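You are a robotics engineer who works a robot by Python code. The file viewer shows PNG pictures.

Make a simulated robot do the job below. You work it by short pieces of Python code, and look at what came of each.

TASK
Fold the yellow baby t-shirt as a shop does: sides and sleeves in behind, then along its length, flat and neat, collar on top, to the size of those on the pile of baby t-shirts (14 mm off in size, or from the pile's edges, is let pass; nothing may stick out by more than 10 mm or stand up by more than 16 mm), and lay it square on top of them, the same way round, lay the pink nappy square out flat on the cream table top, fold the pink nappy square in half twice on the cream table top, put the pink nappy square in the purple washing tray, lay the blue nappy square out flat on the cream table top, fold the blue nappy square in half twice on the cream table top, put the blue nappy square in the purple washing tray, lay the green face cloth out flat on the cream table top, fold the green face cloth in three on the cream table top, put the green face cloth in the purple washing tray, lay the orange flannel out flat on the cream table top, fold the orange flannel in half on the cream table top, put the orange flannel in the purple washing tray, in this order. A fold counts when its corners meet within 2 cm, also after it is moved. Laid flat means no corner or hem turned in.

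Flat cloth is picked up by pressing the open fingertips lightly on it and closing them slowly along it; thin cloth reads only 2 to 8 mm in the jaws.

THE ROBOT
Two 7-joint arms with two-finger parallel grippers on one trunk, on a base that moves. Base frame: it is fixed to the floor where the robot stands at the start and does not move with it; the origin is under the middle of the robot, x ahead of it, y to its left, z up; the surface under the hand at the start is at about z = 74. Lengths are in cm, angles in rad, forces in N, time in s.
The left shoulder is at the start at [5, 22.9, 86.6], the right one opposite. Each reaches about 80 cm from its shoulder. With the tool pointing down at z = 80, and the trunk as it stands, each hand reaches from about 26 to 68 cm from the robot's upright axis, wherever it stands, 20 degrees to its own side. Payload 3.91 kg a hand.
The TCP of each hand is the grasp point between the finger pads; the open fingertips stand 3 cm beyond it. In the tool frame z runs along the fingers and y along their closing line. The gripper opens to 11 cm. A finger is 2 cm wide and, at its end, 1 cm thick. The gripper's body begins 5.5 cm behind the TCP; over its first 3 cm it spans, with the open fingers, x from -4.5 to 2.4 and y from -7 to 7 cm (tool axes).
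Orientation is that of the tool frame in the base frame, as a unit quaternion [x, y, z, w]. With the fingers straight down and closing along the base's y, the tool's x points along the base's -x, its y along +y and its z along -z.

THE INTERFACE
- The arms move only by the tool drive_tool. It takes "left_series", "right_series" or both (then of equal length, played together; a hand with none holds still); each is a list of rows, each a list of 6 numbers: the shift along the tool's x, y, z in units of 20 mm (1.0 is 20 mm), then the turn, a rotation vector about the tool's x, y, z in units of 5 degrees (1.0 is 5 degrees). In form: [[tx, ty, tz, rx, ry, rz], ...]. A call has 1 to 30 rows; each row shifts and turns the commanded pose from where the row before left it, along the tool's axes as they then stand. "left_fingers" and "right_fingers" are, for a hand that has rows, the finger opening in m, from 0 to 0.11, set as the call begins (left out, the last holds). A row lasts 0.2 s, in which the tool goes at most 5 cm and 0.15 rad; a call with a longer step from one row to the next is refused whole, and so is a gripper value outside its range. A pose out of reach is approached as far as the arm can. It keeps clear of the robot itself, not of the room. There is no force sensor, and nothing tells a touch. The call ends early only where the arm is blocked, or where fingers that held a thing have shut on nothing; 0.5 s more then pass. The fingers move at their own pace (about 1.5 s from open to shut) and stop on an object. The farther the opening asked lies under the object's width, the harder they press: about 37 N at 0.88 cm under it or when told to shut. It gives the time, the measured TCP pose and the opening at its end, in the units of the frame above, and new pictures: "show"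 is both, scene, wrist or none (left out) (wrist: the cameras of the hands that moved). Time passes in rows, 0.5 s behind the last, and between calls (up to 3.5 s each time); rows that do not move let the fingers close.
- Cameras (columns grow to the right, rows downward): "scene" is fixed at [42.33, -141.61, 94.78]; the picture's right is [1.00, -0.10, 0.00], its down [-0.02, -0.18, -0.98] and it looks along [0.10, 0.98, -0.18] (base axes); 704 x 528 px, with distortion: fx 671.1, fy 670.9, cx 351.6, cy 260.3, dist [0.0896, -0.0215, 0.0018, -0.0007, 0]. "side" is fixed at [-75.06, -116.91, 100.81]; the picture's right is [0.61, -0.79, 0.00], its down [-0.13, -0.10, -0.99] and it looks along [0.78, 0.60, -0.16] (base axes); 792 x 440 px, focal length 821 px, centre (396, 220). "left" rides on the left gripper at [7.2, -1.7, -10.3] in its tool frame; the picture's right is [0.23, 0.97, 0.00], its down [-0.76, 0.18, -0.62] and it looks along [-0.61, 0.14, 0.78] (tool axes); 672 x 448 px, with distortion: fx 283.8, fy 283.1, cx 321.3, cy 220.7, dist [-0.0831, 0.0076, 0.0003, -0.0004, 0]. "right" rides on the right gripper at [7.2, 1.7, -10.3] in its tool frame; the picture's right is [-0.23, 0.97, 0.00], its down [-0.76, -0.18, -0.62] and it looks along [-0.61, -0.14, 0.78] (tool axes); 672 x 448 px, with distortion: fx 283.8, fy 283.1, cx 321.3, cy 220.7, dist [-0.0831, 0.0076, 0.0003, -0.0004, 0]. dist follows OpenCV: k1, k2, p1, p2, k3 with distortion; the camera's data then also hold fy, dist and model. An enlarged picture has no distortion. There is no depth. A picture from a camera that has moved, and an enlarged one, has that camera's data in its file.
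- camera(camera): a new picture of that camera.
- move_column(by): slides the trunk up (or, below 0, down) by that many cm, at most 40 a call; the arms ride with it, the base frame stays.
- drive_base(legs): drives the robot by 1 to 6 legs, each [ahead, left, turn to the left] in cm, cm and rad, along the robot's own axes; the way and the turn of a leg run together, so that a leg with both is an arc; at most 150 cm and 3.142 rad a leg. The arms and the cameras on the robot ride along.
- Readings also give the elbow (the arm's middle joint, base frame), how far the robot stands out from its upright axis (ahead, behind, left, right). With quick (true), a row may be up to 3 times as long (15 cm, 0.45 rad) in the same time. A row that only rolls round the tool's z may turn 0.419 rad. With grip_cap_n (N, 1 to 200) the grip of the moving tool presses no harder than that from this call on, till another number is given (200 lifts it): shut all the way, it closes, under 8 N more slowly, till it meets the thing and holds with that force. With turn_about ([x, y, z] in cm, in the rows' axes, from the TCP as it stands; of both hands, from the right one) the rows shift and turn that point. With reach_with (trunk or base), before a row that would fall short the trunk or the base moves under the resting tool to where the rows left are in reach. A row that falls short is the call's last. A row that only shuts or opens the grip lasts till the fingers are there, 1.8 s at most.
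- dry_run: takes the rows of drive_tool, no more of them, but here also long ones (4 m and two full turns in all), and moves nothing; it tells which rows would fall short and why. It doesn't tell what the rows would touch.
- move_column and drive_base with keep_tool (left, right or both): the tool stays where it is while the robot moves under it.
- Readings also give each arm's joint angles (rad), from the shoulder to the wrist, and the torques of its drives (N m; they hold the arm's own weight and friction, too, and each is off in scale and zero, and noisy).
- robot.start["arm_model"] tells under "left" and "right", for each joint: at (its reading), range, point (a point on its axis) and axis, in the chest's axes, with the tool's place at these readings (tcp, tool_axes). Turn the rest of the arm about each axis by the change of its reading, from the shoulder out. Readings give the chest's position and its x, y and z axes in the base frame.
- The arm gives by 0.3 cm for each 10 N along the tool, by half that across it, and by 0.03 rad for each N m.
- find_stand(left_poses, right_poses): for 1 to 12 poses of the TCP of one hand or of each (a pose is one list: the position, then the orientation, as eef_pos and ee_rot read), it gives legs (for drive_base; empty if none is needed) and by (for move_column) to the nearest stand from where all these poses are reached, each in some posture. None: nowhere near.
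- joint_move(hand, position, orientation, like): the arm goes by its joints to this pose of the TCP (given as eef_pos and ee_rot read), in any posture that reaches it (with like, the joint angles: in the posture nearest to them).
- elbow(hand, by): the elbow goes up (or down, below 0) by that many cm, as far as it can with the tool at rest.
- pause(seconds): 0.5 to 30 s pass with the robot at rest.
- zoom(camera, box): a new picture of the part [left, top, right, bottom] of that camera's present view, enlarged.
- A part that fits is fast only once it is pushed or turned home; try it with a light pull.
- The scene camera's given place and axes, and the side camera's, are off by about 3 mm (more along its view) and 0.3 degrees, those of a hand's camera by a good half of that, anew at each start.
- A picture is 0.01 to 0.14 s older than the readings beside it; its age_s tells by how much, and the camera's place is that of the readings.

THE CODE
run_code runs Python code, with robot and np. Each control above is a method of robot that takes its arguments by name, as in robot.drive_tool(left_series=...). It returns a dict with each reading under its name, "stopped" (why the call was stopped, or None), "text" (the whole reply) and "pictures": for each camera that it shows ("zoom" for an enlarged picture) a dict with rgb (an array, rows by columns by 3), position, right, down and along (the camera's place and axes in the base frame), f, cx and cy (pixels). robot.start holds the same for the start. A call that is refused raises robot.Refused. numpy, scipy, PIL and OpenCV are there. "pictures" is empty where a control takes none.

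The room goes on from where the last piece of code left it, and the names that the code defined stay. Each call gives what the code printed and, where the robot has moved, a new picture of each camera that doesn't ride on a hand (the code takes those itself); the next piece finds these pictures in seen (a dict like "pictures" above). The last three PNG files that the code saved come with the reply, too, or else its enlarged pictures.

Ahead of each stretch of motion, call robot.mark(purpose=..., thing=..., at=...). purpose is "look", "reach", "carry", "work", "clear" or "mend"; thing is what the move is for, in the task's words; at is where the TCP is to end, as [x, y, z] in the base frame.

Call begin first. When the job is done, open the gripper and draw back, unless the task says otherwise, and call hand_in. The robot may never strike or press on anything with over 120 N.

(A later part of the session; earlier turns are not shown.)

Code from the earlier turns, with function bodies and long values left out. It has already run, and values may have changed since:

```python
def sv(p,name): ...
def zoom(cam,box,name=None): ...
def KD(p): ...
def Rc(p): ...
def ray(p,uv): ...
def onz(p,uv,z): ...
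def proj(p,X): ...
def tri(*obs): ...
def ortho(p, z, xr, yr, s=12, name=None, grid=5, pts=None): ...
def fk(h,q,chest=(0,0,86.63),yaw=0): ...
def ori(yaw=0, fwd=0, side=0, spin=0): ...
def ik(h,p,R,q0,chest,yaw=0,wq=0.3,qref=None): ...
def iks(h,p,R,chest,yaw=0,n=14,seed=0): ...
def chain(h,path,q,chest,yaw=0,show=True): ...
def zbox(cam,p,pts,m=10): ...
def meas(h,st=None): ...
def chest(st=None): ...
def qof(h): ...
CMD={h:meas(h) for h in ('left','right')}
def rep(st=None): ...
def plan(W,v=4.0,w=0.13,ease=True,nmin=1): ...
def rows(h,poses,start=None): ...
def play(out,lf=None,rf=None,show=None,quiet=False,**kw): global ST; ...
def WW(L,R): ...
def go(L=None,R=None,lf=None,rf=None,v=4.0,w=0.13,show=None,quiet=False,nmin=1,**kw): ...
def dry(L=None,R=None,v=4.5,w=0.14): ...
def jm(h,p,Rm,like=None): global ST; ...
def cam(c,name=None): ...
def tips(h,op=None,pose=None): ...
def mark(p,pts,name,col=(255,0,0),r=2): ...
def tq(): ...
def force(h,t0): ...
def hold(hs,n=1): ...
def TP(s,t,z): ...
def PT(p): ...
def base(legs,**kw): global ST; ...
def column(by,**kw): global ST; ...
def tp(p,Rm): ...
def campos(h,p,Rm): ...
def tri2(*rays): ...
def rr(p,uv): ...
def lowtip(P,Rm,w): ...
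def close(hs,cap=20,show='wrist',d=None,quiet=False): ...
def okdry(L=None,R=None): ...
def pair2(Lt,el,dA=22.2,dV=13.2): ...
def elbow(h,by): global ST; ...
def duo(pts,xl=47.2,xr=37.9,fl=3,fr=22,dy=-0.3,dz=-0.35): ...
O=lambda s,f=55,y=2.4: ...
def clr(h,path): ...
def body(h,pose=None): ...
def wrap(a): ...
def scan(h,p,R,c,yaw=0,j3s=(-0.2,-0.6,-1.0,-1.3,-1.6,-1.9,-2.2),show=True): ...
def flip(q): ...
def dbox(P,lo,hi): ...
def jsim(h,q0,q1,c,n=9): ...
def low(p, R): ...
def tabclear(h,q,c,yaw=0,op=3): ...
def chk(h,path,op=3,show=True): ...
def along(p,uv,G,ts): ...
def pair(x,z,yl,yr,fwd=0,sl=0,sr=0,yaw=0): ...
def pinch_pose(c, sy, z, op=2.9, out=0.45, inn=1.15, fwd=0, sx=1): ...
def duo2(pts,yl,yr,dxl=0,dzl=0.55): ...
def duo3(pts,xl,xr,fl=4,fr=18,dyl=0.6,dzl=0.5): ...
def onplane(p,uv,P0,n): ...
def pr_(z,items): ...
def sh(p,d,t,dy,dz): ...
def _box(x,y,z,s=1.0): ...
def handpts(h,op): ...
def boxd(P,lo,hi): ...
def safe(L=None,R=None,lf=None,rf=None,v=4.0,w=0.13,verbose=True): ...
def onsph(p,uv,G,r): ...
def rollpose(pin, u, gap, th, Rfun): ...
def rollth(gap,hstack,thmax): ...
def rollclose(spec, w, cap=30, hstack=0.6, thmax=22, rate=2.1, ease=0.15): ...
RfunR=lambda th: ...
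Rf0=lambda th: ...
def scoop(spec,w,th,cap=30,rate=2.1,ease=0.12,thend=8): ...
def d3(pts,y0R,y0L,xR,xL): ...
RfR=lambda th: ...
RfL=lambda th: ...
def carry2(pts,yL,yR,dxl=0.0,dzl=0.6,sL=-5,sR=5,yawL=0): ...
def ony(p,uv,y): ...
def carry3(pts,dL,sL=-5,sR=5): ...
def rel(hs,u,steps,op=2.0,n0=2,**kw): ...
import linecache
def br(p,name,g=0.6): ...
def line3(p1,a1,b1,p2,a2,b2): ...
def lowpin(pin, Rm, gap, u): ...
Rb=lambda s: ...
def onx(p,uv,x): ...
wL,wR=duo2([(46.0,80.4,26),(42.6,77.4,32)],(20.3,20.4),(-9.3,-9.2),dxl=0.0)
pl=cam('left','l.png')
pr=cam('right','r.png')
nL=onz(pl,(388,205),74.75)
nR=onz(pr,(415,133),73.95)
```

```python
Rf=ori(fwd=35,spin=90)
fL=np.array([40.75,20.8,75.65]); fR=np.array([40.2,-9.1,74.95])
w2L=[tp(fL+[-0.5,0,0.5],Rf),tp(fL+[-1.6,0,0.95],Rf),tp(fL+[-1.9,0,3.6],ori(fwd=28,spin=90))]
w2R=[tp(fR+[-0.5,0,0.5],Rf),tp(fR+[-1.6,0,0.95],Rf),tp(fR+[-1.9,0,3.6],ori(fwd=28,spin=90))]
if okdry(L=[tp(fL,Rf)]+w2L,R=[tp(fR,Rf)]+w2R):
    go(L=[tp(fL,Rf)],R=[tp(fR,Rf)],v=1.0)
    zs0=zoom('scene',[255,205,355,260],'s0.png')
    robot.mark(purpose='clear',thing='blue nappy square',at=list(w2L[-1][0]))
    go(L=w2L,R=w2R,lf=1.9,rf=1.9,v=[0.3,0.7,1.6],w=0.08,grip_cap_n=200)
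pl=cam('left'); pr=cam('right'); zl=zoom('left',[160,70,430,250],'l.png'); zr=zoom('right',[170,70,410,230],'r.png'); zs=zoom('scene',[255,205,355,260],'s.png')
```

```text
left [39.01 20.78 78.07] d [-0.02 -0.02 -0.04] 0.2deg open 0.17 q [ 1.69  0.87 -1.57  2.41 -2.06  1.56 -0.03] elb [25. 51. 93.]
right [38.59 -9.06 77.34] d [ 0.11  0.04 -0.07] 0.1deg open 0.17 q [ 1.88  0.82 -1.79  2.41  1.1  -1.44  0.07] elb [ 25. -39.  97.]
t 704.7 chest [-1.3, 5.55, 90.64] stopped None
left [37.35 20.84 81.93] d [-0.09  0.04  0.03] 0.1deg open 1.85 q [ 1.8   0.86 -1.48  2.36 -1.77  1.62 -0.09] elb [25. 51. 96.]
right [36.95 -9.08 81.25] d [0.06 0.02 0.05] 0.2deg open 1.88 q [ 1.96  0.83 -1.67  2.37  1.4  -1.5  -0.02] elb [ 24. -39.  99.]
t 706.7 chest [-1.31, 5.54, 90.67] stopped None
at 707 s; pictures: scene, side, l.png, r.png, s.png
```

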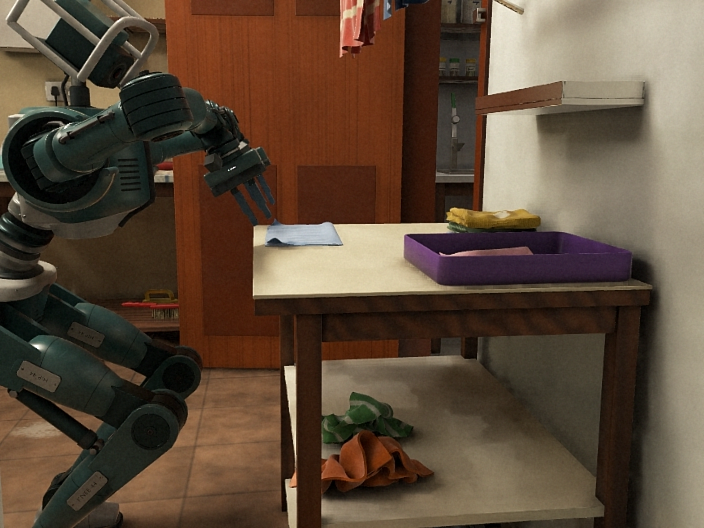

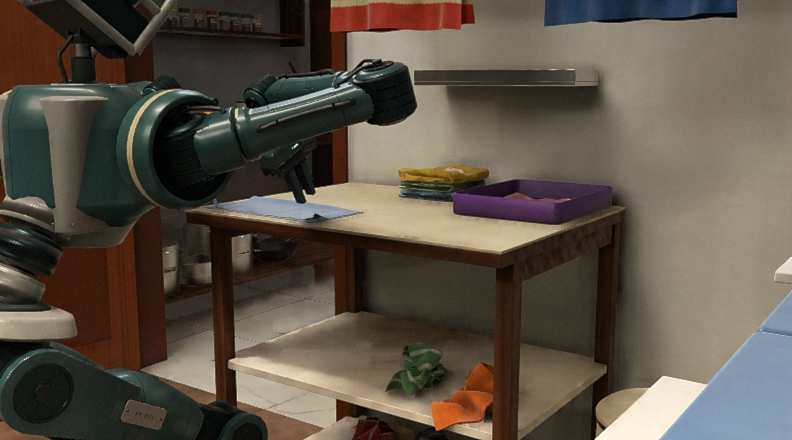

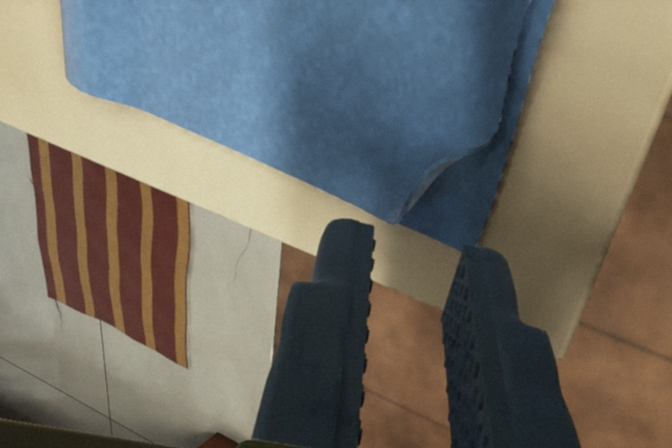

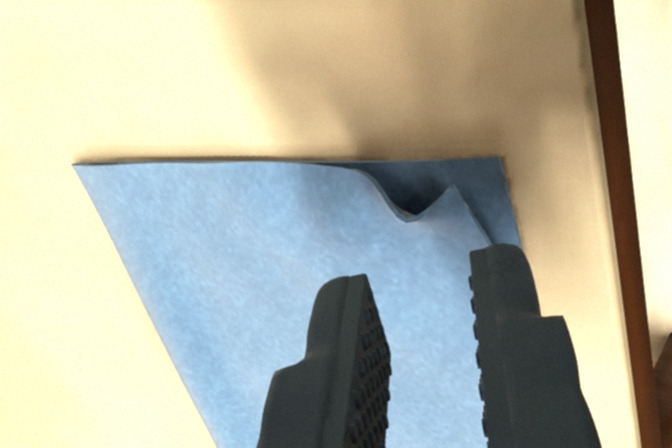

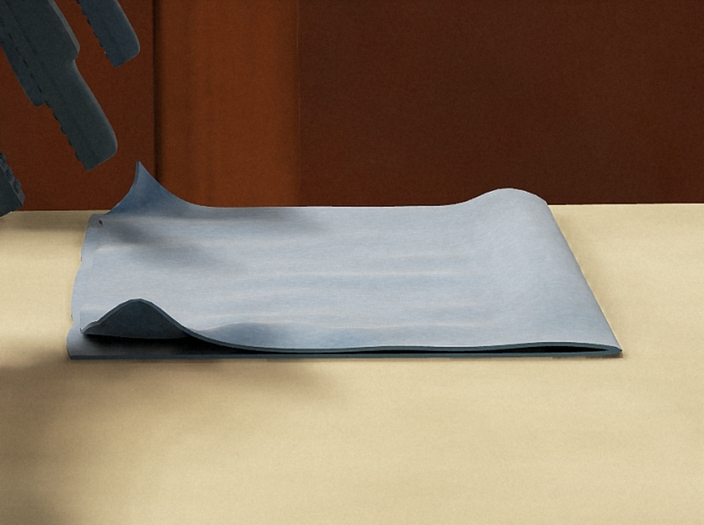

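```python
zl=zoom('left',[280,90,400,190],'l.png'); zd=zoom('side',[205,185,275,220],'d.png'); zs=zoom('scene',[258,215,298,250],'s.png')
pr_(zr,[('A',(500,156),73.95),('B',(453,185),74.5),('fold',(72,165),74.1)])
```

```text
A [ 38.57 -10.13  73.95]
B [39.64 -9.7  74.5 ]
fold [ 53.84 -10.52  74.1 ]
at 707 s; pictures: l.png, d.png, s.png
```

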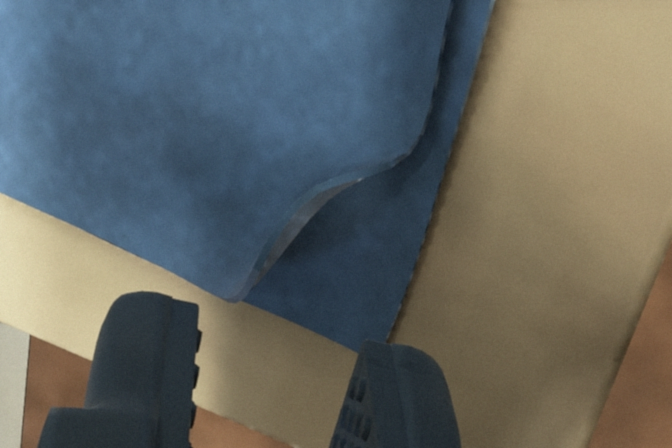

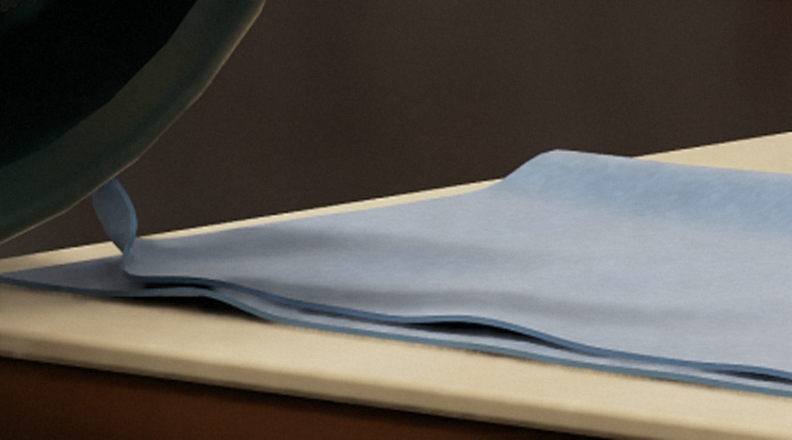

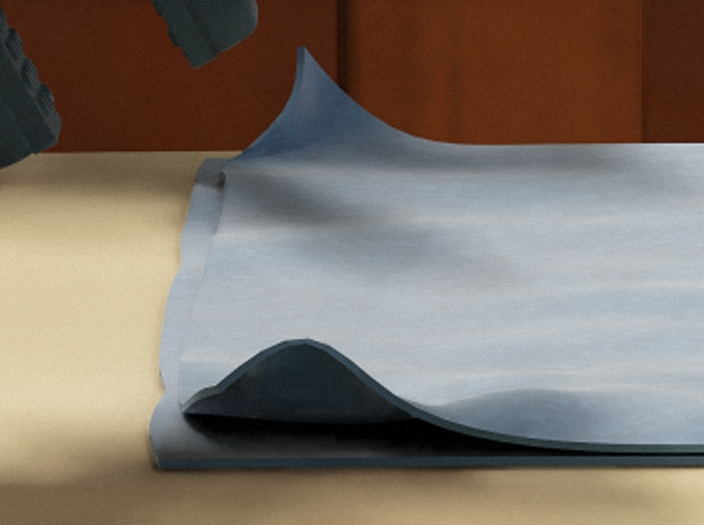

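```python
robot.mark(purpose='work',thing='blue nappy square',at=[41,21,77.8])
def nearf(p,f=14,op=1.9):
    Rm=ori(fwd=f,spin=90); a=Rm[:,1]*np.sign(Rm[:,1]@np.array([1.,0,0]))
    return tp(np.array(p,float)+a*(op/2+0.6),Rm)
wL=[nearf((41.8,19.6,78.0),20),nearf((43.4,19.6,76.4)),nearf((43.0,19.9,75.4)),nearf((40.3,21.1,75.2)),nearf((40.1,21.2,74.6))]
wR=[nearf((41.5,-8.8,77.3),20),nearf((43.4,-8.9,75.8)),nearf((43.0,-9.0,74.75)),nearf((40.6,-9.3,74.5)),nearf((40.5,-9.3,73.85))]
w2L=[nearf((40.0,21.2,77.5))]; w2R=[nearf((40.4,-9.3,77.0))]
if okdry(L=wL+w2L,R=wR+w2R):
    go(L=wL,R=wR,v=[2.0,1.4,1.0,0.9,0.5],w=0.1)
    zs0=zoom('scene',[258,205,318,250],'s0.png')
    go(L=w2L,R=w2R,v=1.2)
zl=zoom('left',[260,90,420,210],'l.png'); zs=zoom('scene',[258,210,318,255],'s.png')
```

```text
left [40.82 21.18 78.  ] d [-0.06 -0.02  0.11] 0.3deg open 1.85 q [ 1.69  0.81 -1.51  2.11 -1.67  1.59 -0.28] elb [26. 50. 94.]
right [41.39 -9.26 77.32] d [0.11 0.04 0.18] 0.4deg open 1.88 q [ 1.84  0.77 -1.71  2.08  1.52 -1.45 -0.26] elb [ 26. -38.  97.]
t 709.4 chest [-1.34, 5.54, 90.82] stopped None
left [40.76 21.2  80.78] d [-0.02  0.   -0.01] 0.3deg open 1.85 q [ 1.74  0.8  -1.47  2.09 -1.6   1.64 -0.29] elb [26. 49. 95.]
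right [41.25 -9.26 80.31] d [0.07 0.04 0.02] 0.4deg open 1.88 q [ 1.91  0.76 -1.69  2.06  1.61 -1.49 -0.28] elb [ 26. -37.  98.]
t 710.7 chest [-1.31, 5.54, 90.69] stopped None
at 711 s; pictures: scene, side, s0.png, l.png, s.png
```

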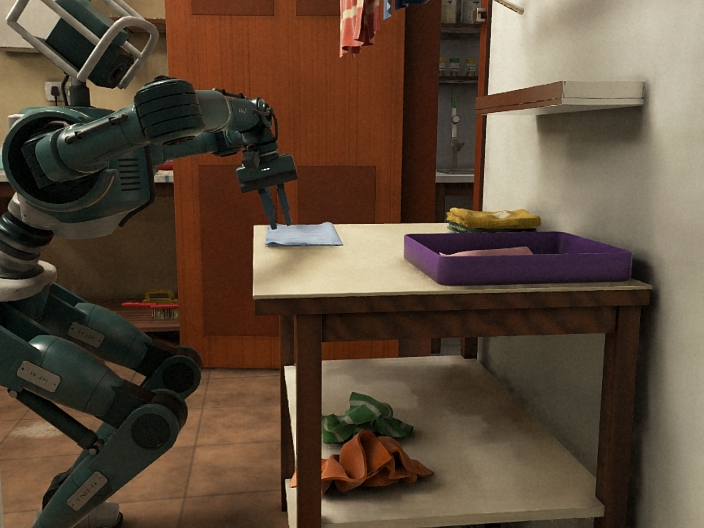

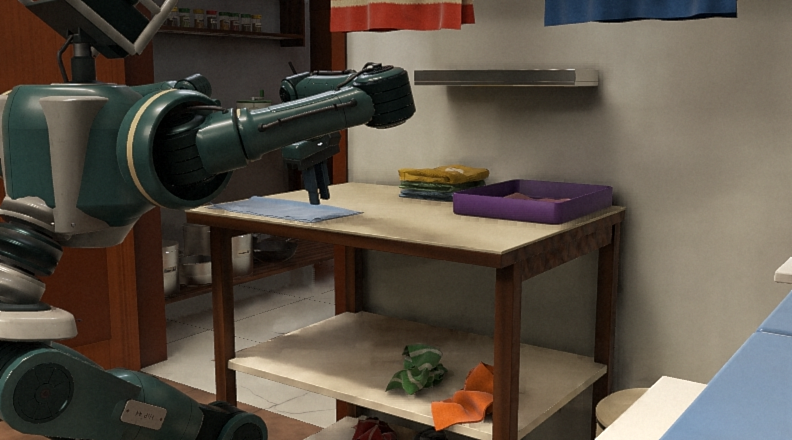

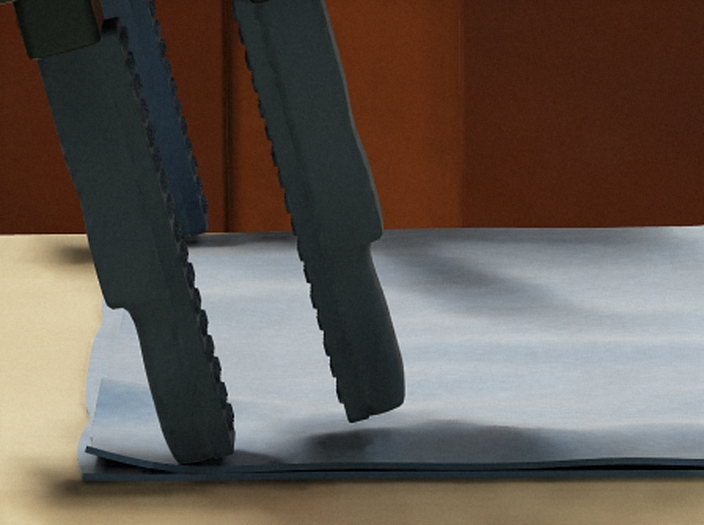

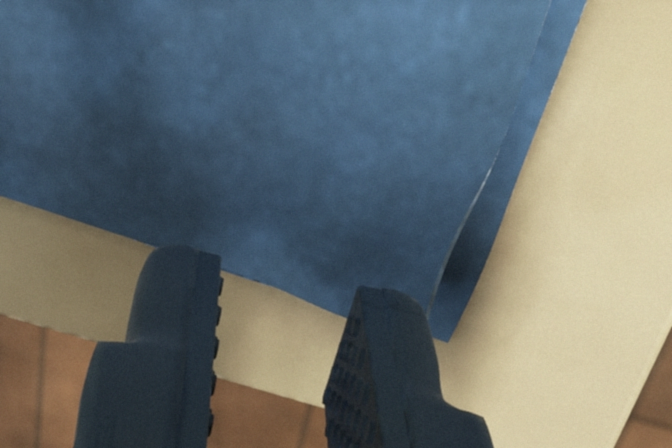

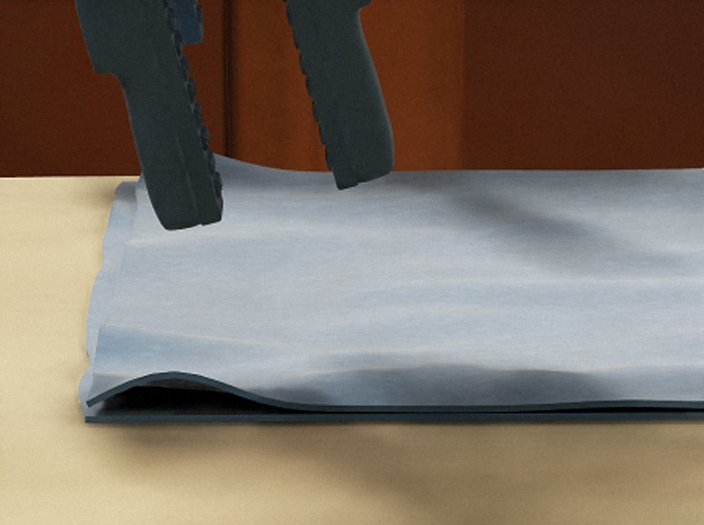

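```python
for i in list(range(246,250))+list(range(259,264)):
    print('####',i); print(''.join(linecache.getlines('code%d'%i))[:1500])
pl=cam('left','l.png')
```

```text
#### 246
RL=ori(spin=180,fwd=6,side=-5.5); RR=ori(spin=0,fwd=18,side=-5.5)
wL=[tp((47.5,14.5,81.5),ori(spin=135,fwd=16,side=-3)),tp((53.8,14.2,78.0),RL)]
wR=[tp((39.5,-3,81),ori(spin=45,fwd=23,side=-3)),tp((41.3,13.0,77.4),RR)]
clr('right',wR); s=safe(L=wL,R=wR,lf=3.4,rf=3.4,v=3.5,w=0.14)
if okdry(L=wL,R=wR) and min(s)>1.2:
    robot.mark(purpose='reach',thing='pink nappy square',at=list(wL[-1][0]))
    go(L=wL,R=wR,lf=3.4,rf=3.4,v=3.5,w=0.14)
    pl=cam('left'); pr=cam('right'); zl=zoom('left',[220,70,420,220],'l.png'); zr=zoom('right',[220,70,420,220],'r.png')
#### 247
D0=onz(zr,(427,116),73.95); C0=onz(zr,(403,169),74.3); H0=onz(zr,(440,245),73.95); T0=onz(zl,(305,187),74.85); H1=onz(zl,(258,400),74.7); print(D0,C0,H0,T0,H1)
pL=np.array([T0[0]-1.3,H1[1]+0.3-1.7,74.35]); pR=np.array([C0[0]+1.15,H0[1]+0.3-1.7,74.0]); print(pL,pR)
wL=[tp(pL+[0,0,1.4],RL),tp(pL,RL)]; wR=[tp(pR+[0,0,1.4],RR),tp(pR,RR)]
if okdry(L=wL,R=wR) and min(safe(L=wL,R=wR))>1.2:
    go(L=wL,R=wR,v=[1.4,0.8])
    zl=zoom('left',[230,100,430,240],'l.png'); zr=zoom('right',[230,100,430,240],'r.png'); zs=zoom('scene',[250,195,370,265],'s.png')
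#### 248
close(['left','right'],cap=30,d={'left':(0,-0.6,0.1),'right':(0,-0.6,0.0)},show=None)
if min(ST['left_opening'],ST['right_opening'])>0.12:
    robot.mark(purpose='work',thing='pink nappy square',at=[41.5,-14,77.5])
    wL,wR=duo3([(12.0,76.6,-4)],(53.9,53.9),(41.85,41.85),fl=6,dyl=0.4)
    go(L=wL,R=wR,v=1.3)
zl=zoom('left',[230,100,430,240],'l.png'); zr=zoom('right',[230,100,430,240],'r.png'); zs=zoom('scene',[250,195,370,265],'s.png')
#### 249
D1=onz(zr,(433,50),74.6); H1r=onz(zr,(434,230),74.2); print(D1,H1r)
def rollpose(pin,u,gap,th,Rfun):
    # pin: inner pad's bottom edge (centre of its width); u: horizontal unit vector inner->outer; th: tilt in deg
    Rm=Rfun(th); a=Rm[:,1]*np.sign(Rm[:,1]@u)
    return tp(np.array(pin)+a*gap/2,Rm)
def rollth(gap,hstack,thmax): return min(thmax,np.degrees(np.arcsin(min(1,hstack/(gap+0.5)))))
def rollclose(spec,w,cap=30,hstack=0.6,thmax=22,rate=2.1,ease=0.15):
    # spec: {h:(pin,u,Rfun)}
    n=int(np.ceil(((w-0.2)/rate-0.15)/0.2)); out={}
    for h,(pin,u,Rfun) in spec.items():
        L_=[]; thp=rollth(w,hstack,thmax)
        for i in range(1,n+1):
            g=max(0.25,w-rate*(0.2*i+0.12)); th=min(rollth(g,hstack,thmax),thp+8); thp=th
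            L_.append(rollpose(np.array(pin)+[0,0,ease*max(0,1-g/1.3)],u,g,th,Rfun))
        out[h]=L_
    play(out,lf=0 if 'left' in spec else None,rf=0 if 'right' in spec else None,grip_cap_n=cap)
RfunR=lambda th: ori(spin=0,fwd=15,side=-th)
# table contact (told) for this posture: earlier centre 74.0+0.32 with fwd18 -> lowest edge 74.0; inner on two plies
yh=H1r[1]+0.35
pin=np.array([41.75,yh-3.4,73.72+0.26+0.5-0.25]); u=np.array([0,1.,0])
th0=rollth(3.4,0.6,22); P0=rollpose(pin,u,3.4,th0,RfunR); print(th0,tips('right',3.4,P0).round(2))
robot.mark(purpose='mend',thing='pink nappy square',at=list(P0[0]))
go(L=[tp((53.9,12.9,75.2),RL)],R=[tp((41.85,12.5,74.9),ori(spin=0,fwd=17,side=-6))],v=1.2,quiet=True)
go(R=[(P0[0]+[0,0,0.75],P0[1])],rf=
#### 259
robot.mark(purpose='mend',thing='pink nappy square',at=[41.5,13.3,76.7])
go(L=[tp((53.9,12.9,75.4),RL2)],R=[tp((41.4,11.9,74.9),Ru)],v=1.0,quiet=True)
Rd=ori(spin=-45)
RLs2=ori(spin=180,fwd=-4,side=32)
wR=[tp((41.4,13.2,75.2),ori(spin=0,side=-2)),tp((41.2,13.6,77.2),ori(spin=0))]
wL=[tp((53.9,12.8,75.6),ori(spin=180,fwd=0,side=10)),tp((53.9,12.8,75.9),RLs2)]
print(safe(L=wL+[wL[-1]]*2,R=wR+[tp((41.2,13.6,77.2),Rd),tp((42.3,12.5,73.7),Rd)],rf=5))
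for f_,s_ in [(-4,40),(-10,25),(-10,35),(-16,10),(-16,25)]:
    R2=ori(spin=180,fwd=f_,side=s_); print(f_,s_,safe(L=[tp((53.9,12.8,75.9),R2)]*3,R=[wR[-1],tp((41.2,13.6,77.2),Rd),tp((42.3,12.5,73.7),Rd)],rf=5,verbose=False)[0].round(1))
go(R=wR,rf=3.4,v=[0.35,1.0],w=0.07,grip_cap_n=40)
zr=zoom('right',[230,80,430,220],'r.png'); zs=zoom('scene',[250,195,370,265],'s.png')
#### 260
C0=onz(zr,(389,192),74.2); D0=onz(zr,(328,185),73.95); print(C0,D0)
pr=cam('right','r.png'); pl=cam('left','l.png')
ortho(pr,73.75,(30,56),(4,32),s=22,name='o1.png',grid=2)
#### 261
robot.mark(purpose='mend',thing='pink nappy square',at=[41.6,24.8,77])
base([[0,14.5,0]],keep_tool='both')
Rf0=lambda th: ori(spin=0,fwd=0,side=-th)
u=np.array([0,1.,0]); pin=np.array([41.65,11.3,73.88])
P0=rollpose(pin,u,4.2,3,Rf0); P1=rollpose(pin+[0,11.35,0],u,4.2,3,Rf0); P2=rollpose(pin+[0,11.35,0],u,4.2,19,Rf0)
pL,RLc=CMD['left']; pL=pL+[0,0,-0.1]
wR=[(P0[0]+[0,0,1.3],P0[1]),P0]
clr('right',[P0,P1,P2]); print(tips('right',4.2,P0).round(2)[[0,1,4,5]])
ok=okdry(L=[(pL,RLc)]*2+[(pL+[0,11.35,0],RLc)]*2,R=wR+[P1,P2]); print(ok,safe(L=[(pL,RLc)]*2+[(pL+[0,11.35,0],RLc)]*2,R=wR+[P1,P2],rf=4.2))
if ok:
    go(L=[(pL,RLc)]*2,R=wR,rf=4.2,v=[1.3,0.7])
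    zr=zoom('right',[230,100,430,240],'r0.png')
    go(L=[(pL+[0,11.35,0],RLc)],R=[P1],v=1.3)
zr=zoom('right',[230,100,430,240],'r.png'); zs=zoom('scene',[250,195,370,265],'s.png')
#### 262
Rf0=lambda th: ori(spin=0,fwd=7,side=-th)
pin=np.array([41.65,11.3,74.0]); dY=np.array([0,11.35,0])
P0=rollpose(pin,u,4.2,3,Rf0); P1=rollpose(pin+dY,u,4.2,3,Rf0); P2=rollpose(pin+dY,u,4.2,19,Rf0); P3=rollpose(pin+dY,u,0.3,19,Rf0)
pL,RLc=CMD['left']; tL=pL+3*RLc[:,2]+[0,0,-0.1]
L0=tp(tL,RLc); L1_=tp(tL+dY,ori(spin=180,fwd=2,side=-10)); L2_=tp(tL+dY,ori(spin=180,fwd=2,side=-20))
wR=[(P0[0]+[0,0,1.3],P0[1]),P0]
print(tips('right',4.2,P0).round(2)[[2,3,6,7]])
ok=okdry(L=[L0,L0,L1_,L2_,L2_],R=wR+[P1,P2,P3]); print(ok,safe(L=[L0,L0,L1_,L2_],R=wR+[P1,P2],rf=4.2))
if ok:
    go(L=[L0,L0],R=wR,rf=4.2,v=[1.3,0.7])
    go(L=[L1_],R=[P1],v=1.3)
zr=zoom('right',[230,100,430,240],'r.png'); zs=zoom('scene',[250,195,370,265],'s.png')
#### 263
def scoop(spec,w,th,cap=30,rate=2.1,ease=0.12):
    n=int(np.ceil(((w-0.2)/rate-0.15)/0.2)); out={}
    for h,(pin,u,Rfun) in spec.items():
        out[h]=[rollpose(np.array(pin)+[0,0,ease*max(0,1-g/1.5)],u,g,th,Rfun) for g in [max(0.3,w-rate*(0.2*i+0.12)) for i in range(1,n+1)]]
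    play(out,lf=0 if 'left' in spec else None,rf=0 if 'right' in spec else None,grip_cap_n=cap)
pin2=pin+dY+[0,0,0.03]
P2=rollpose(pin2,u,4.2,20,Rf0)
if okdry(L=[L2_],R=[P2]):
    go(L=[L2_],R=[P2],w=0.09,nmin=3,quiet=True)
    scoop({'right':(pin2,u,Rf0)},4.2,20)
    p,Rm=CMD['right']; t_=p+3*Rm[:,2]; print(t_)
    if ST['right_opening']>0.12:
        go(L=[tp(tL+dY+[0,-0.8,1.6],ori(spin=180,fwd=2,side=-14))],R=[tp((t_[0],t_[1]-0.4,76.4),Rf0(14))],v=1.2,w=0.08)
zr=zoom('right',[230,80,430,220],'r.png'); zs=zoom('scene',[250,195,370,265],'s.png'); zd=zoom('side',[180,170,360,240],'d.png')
at 711 s; pictures: l.png
```

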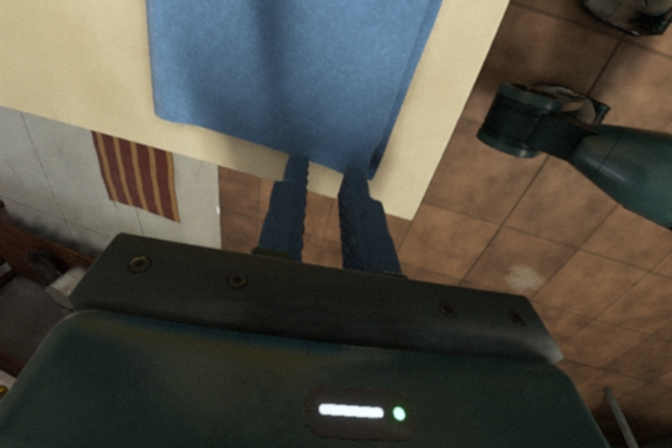

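```python
robot.mark(purpose='reach',thing='blue nappy square',at=[40,21.5,77.3])
base([[0,7.5,0]])
Rf0=lambda th: ori(spin=0,fwd=7,side=-th); Rf1=lambda th: ori(spin=180,fwd=2,side=-th)
wL=[tp((47.5,26,80),ori(spin=135,fwd=8,side=-3)),tp((53.4,22.0,77.8),Rf1(5))]
wR=[tp((39.5,9,79.5),ori(spin=45,fwd=11,side=-3)),tp((40.3,21.6,77.2),Rf0(5))]
clr('right',wR); clr('left',wL); s=safe(L=wL,R=wR,lf=4,rf=4,v=3.5,w=0.14)
if okdry(L=wL,R=wR) and min(s)>1.2:
    go(L=wL,R=wR,lf=4,rf=4,v=3.5,w=0.14)
    pl=cam('left'); pr=cam('right'); zl=zoom('left',[200,60,440,230],'l.png'); zr=zoom('right',[220,60,460,230],'r.png')
```

```text
[-1.01, 12.43, -0.002] [47.0, 30.0, 50.0, 49.0]
left [40.72 28.58 80.8 ] d [0. 0. 0.] 0.0deg open 1.85 q [ 1.74  0.8  -1.47  2.09 -1.6   1.64 -0.29] elb [26. 57. 95.]
right [41.32 -1.88 80.27] d [0. 0. 0.] 0.0deg open 1.88 q [ 1.91  0.76 -1.69  2.06  1.6  -1.49 -0.28] elb [ 26. -30.  98.]
t 712.1 chest [-1.29, 12.84, 90.69] stopped None
[ 2.08  0.36 -1.77  1.89  1.82 -1.45  0.68] elb [ 30. -19. 105.] wrist [ 35.3  10.1 101.1] cam [30.8  5.7 91.5]
[ 1.99 -0.08 -1.77  1.44  1.89 -1.48  1.45] elb [ 32.  -6. 103.] wrist [37.6 23.5 99. ] cam [31.5 24.4 89.3]
[ 1.95  0.63 -1.72  1.71 -1.36  1.5   0.28] elb [ 28.  52. 100.] wrist [ 44.4  27.1 101.8] cam [51.9 22.9 94.2]
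[ 1.89  0.39 -1.8   1.29 -1.23  1.47  0.87] elb [ 32.  46. 100.] wrist [52.6 23.9 99.7] cam [60.1 24.9 91.1]
hand-hand [15.8 14.1 13.  11.7  9.7  7.9  6.3  3.8  2.3  2.   2.5  3.9  4.9] {}
left [53.31 22.2  80.78] d [ 0.01 -0.06 -0.01] 0.2deg open 3.95 q [ 1.69  0.4  -1.48  1.29 -1.48  1.65  0.92] elb [33. 46. 95.]
right [39.85 21.86 80.07] d [-0.08  0.   -0.1 ] 0.1deg open 3.98 q [ 1.94 -0.07 -1.71  1.45  1.82 -1.53  1.47] elb [ 33.  -6. 102.]
t 715.3 chest [-1.3, 12.86, 90.74] stopped None
at 715 s; pictures: scene, side, l.png, r.png
```

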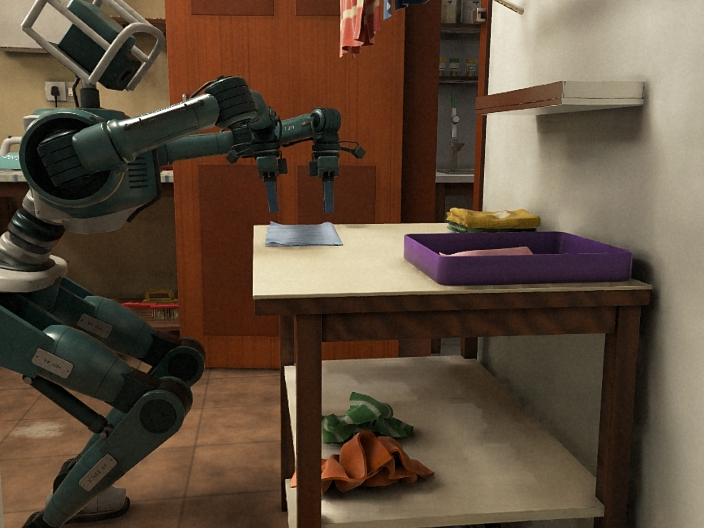

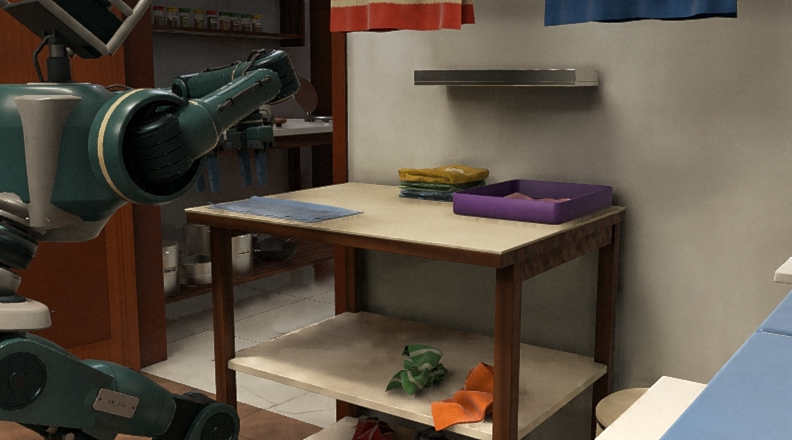

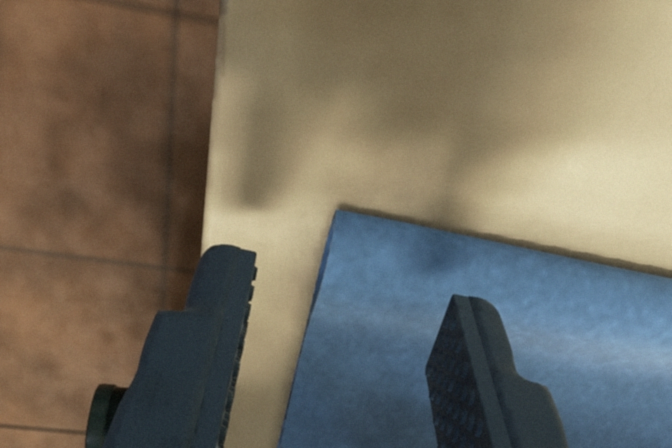

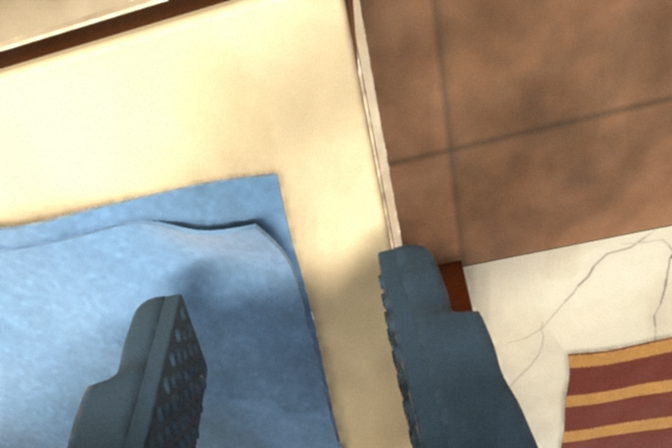

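```python
D0=onz(zr,(276,174),73.9); C0=onz(zr,(257,225),74.5); H0=onz(zr,(318,340),74.0); E0=onz(zr,(386,240),73.7)
T0=onz(zl,(337,208),74.9); H1=onz(zl,(305,340),74.7); E1=onz(zl,(206,215),74.5)
print(D0,C0,H0,E0); print(T0,H1,E1)
uy=np.array([0,1.,0])
pinR=np.array([C0[0]+1.05,H0[1]-2.75,73.95]); pinL=np.array([T0[0]-1.3,H1[1]-2.75,74.52])
sR=E0[1]-0.85-pinR[1]; sL=E1[1]-0.85-pinL[1]; print(pinR,pinL,sR,sL)
```

```text
[38.88354246 21.41358209 73.9       ] [39.73582525 20.79201504 74.5       ] [43.80537625 21.44009118 74.        ] [41.20331591 23.65594071 73.7       ]
[54.50230551 21.99226615 74.9       ] [50.76248252 21.97699971 74.7       ] [53.5856144  24.93977196 74.5       ]
[40.78582525 18.69009118 73.95      ] [53.20230551 19.22699971 74.52      ] 4.115849523989315 4.862772242554392
at 715 s; pictures: none, as the robot has not moved
```

```python
pinR[0]=40.45; dR=np.array([0,4.25,0]); dLs=np.array([0,4.65,0])
R0=rollpose(pinR,uy,4.0,3,Rf0); L0=rollpose(pinL,uy,4.0,3,Rf1)
wR=[(R0[0]+[0,0,1.4],R0[1]),R0]; wL=[(L0[0]+[0,0,1.5],L0[1]),L0]
w2R=[rollpose(pinR+dR*0.45,uy,4.0,4,Rf0),rollpose(pinR+dR,uy,4.0,20,Rf0)]; w2L=[rollpose(pinL+dLs*0.45,uy,4.0,4,Rf1),rollpose(pinL+dLs,uy,4.0,20,Rf1)]
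print(tips('right',4,R0)[:,2].round(2),tips('left',4,L0)[:,2].round(2))
if okdry(L=wL+w2L,R=wR+w2R) and min(safe(L=wL+w2L,R=wR+w2R))>1.5:
    go(L=wL,R=wR,v=[1.4,0.7])
    robot.mark(purpose='work',thing='blue nappy square',at=list(w2R[-1][0]))
    go(L=w2L,R=w2R,v=0.8,w=0.085)
zl=zoom('left',[220,90,440,250],'l.png'); zr=zoom('right',[220,90,440,250],'r.png'); zs=zoom('scene',[250,195,370,265],'s.png')
```

```text
[74.07 74.11 73.83 73.87 73.86 73.82 73.62 73.58] [74.28 74.23 74.35 74.3  74.49 74.53 74.55 74.6 ]
hand-hand [4.6 4.5 4.5 4.5 4.5] {}
left [53.1  21.33 77.63] d [ 0.   -0.05  0.22] 0.2deg open 3.95 q [ 1.65  0.38 -1.51  1.31 -1.52  1.61  0.94] elb [33. 45. 93.]
right [40.08 20.88 76.94] d [-0.    0.04  0.12] 0.3deg open 3.98 q [ 1.88 -0.02 -1.74  1.52  1.77 -1.46  1.49] elb [ 33.  -8. 100.]
t 716.7 chest [-1.33, 12.87, 90.77] stopped None
left [53.07 26.73 76.76] d [-0.03 -0.05  0.11] 0.3deg open 3.98 q [ 1.56  0.64 -1.43  1.42 -1.38  1.43  0.78] elb [30. 53. 91.]
right [40.08 25.8  76.29] d [-0.   -0.04  0.23] 0.4deg open 4.03 q [ 1.88 -0.39 -1.83  1.07  1.82 -1.72  1.36] elb [31.  4. 98.]
t 718.6 chest [-1.35, 12.82, 90.63] stopped None
at 719 s; pictures: scene, side, l.png, r.png, s.png
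```

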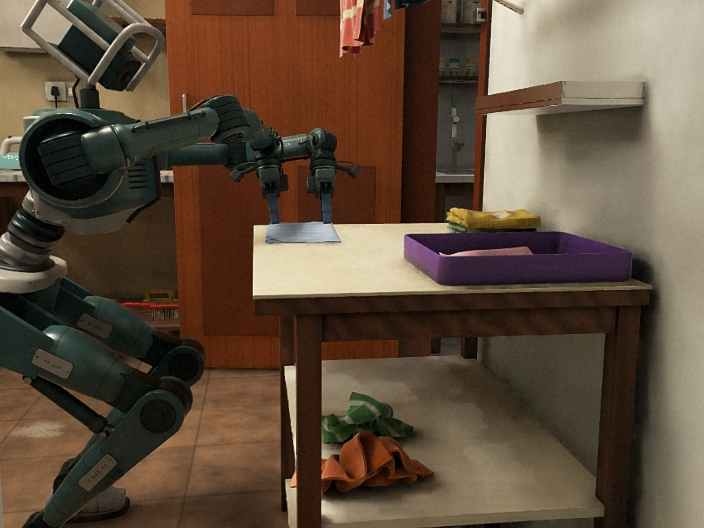

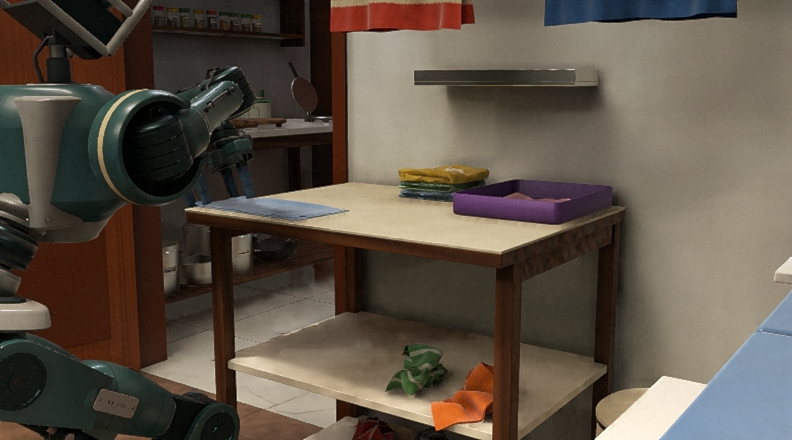

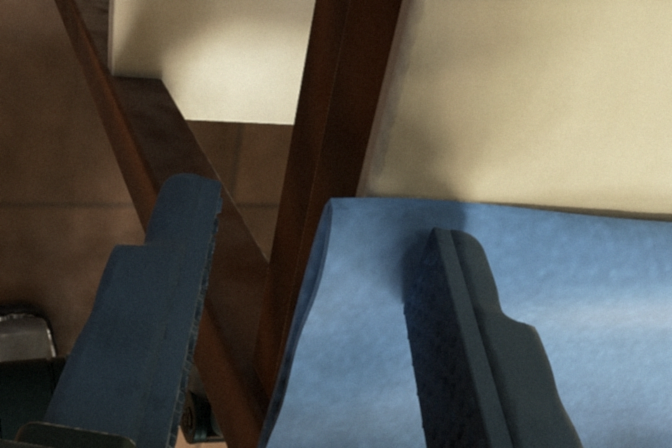

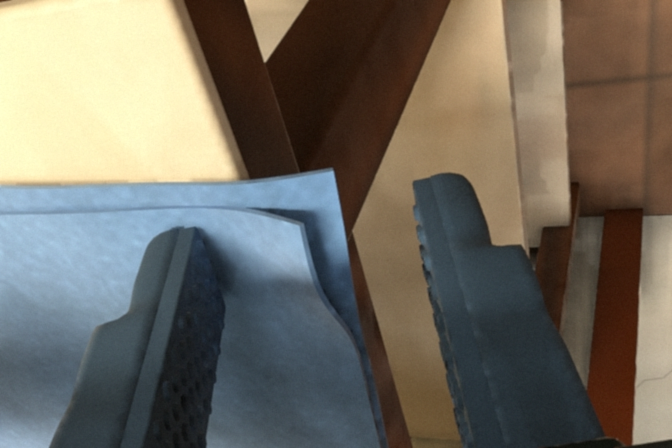

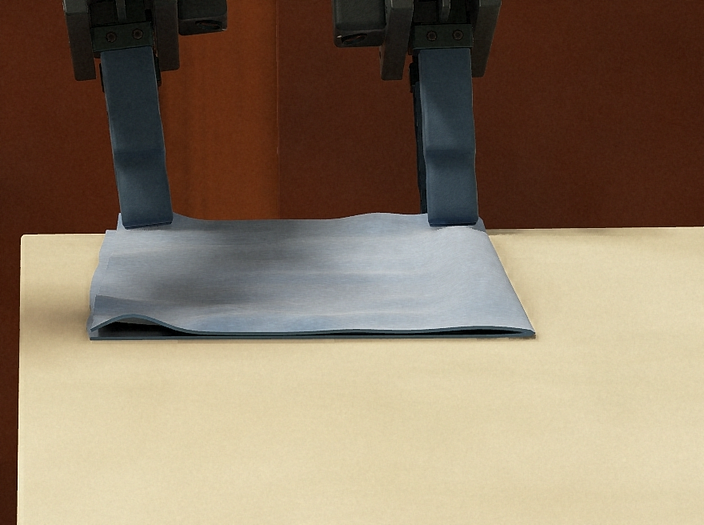

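```python
print('L hem',onz(zl,(330,198),74.75).round(2),'edge',onz(zl,(360,194),74.4).round(2),onz(zl,(372,194),74.45).round(2),'pad',onz(zl,(436,229),74.7).round(2),pinL+dLs)
print('R hem',onz(zr,(332,169),73.9).round(2),onz(zr,(302,224),74.4).round(2),'edge',onz(zr,(246,178),73.7).round(2),'pad',onz(zr,(197,229),74.1).round(2),pinR+dR)
```

```text
L hem [54.51 25.98 74.75] edge [54.45 25.21 74.4 ] [54.49 25.   74.45] pad [53.95 23.53 74.7 ] [53.20230551 23.87699971 74.52      ]
R hem [38.6  25.65 73.9 ] [39.38 25.06 74.4 ] edge [38.88 23.83 73.7 ] pad [39.75 22.64 74.1 ] [40.45       22.94009118 73.95      ]
at 719 s; pictures: none, as the robot has not moved
```

```python
pR2=pinR+dR+[0,0.2,0.05]; pL2=pinL+dLs+[0,0.65,0]
wL=[rollpose(pL2,uy,4.0,20,Rf1)]; wR=[rollpose(pR2,uy,4.0,19.3,Rf0)]
if okdry(L=wL,R=wR):
    go(L=wL,R=wR,v=0.4,quiet=True)
    scoop({'right':(pR2,uy,Rf0),'left':(pL2,uy,Rf1)},4.0,19.3,thend=10)
zl=zoom('left',[250,110,410,230],'l.png'); zr=zoom('right',[240,110,400,230],'r.png'); zs=zoom('scene',[250,195,370,265],'s.png')
```

```text
left [53.08 25.54 77.71] d [-0.02  0.34  0.17] 0.5deg open 0.22 q [ 1.64  0.53 -1.49  1.38 -1.45  1.54  0.87] elb [31. 50. 93.]
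right [40.12 24.02 77.49] d [0.04 0.22 0.49] 0.3deg open 0.36 q [ 1.89 -0.2  -1.76  1.31  1.8  -1.57  1.45] elb [ 32.  -2. 100.]
t 721.8 chest [-1.38, 12.87, 90.63] stopped None
at 722 s; pictures: scene, side, l.png, r.png, s.png
```

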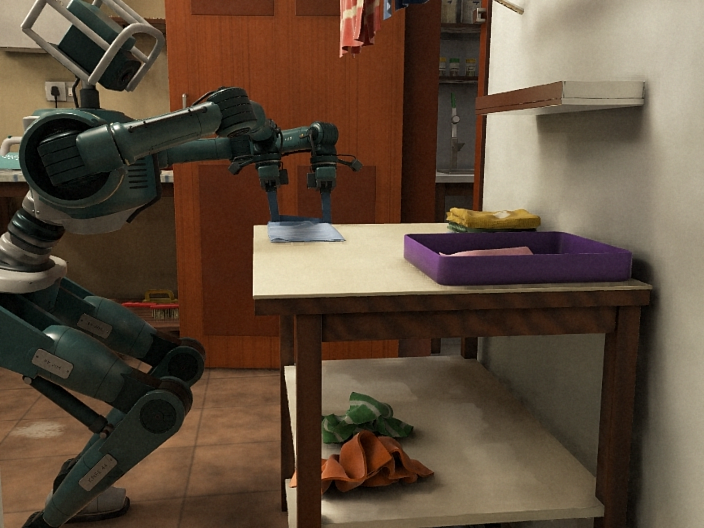

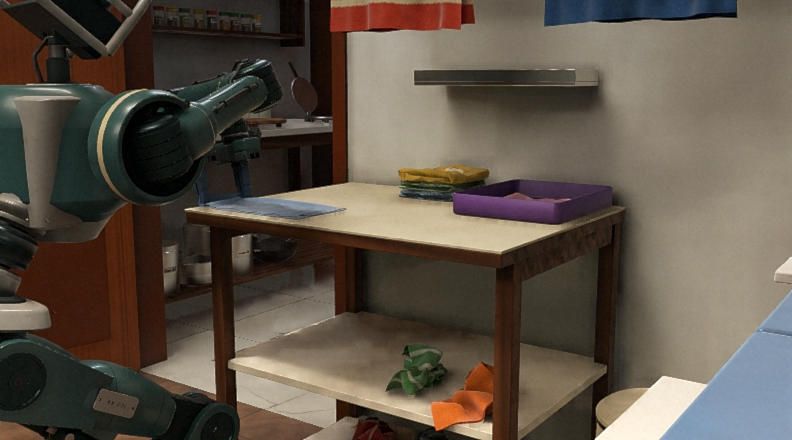

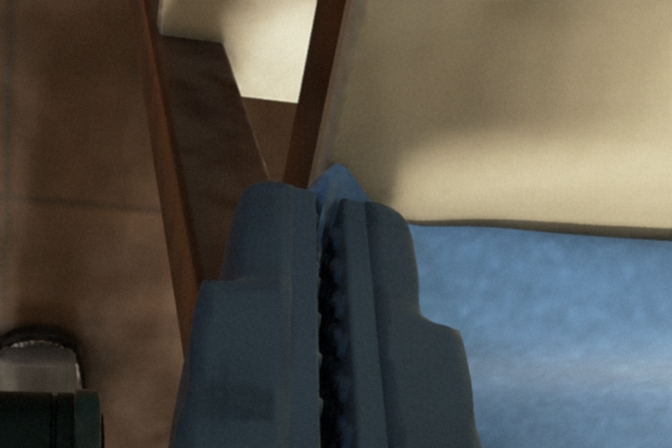

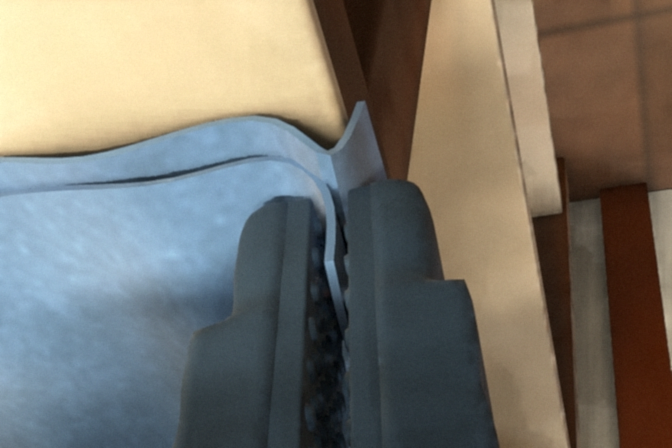

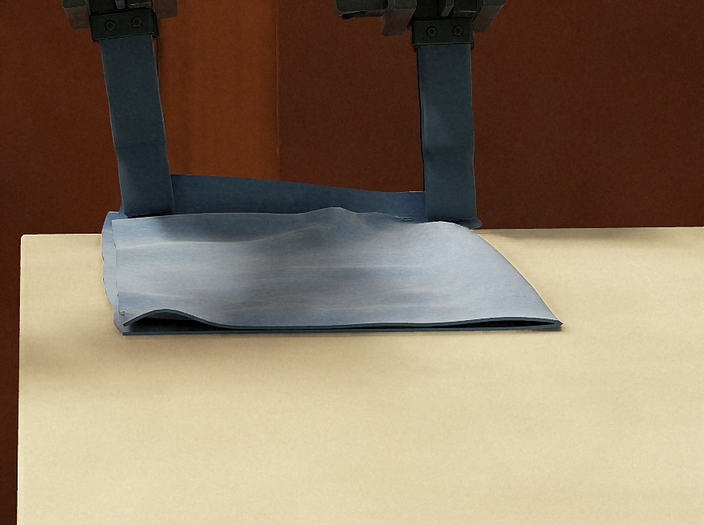

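```python
tR=CMD['right'][0]+3*CMD['right'][1][:,2]; tLl=CMD['left'][0]+3*CMD['left'][1][:,2]; print(tR,tLl)
wL,wR=d3([(-0.3,75.1,-10),(-1.8,76.6,-7),(-5.5,80.0,0)],tR[1],tLl[1]-0.1,tR[0],tLl[0])
robot.mark(purpose='work',thing='blue nappy square',at=[41,-4,77.8])
if okdry(L=wL,R=wR) and min(safe(L=wL,R=wR))>1.5:
    go(L=wL,R=wR,v=[1.0,1.6,2.0],w=0.1)
zl=zoom('left',[240,100,420,240],'l.png'); zr=zoom('right',[230,100,410,240],'r.png'); zs=zoom('scene',[250,185,370,265],'s.png')
```

```text
[40.45       23.28781235 74.06995277] [53.20230551 24.67472088 74.58995277]
hand-hand [4.5 4.5 4.5 4.5] {}
left [53.08 19.14 83.62] d [-0.02  0.07  0.02] 0.3deg open 0.2 q [ 1.78  0.26 -1.52  1.19 -1.45  1.72  0.94] elb [33. 42. 97.]
right [40.08 17.84 82.95] d [-0.    0.05 -0.03] 0.2deg open 0.25 q [ 1.96  0.12 -1.65  1.6   1.83 -1.52  1.46] elb [ 32. -12. 102.]
t 724.0 chest [-1.31, 12.84, 90.61] stopped None
at 724 s; pictures: scene, side, l.png, r.png, s.png
```

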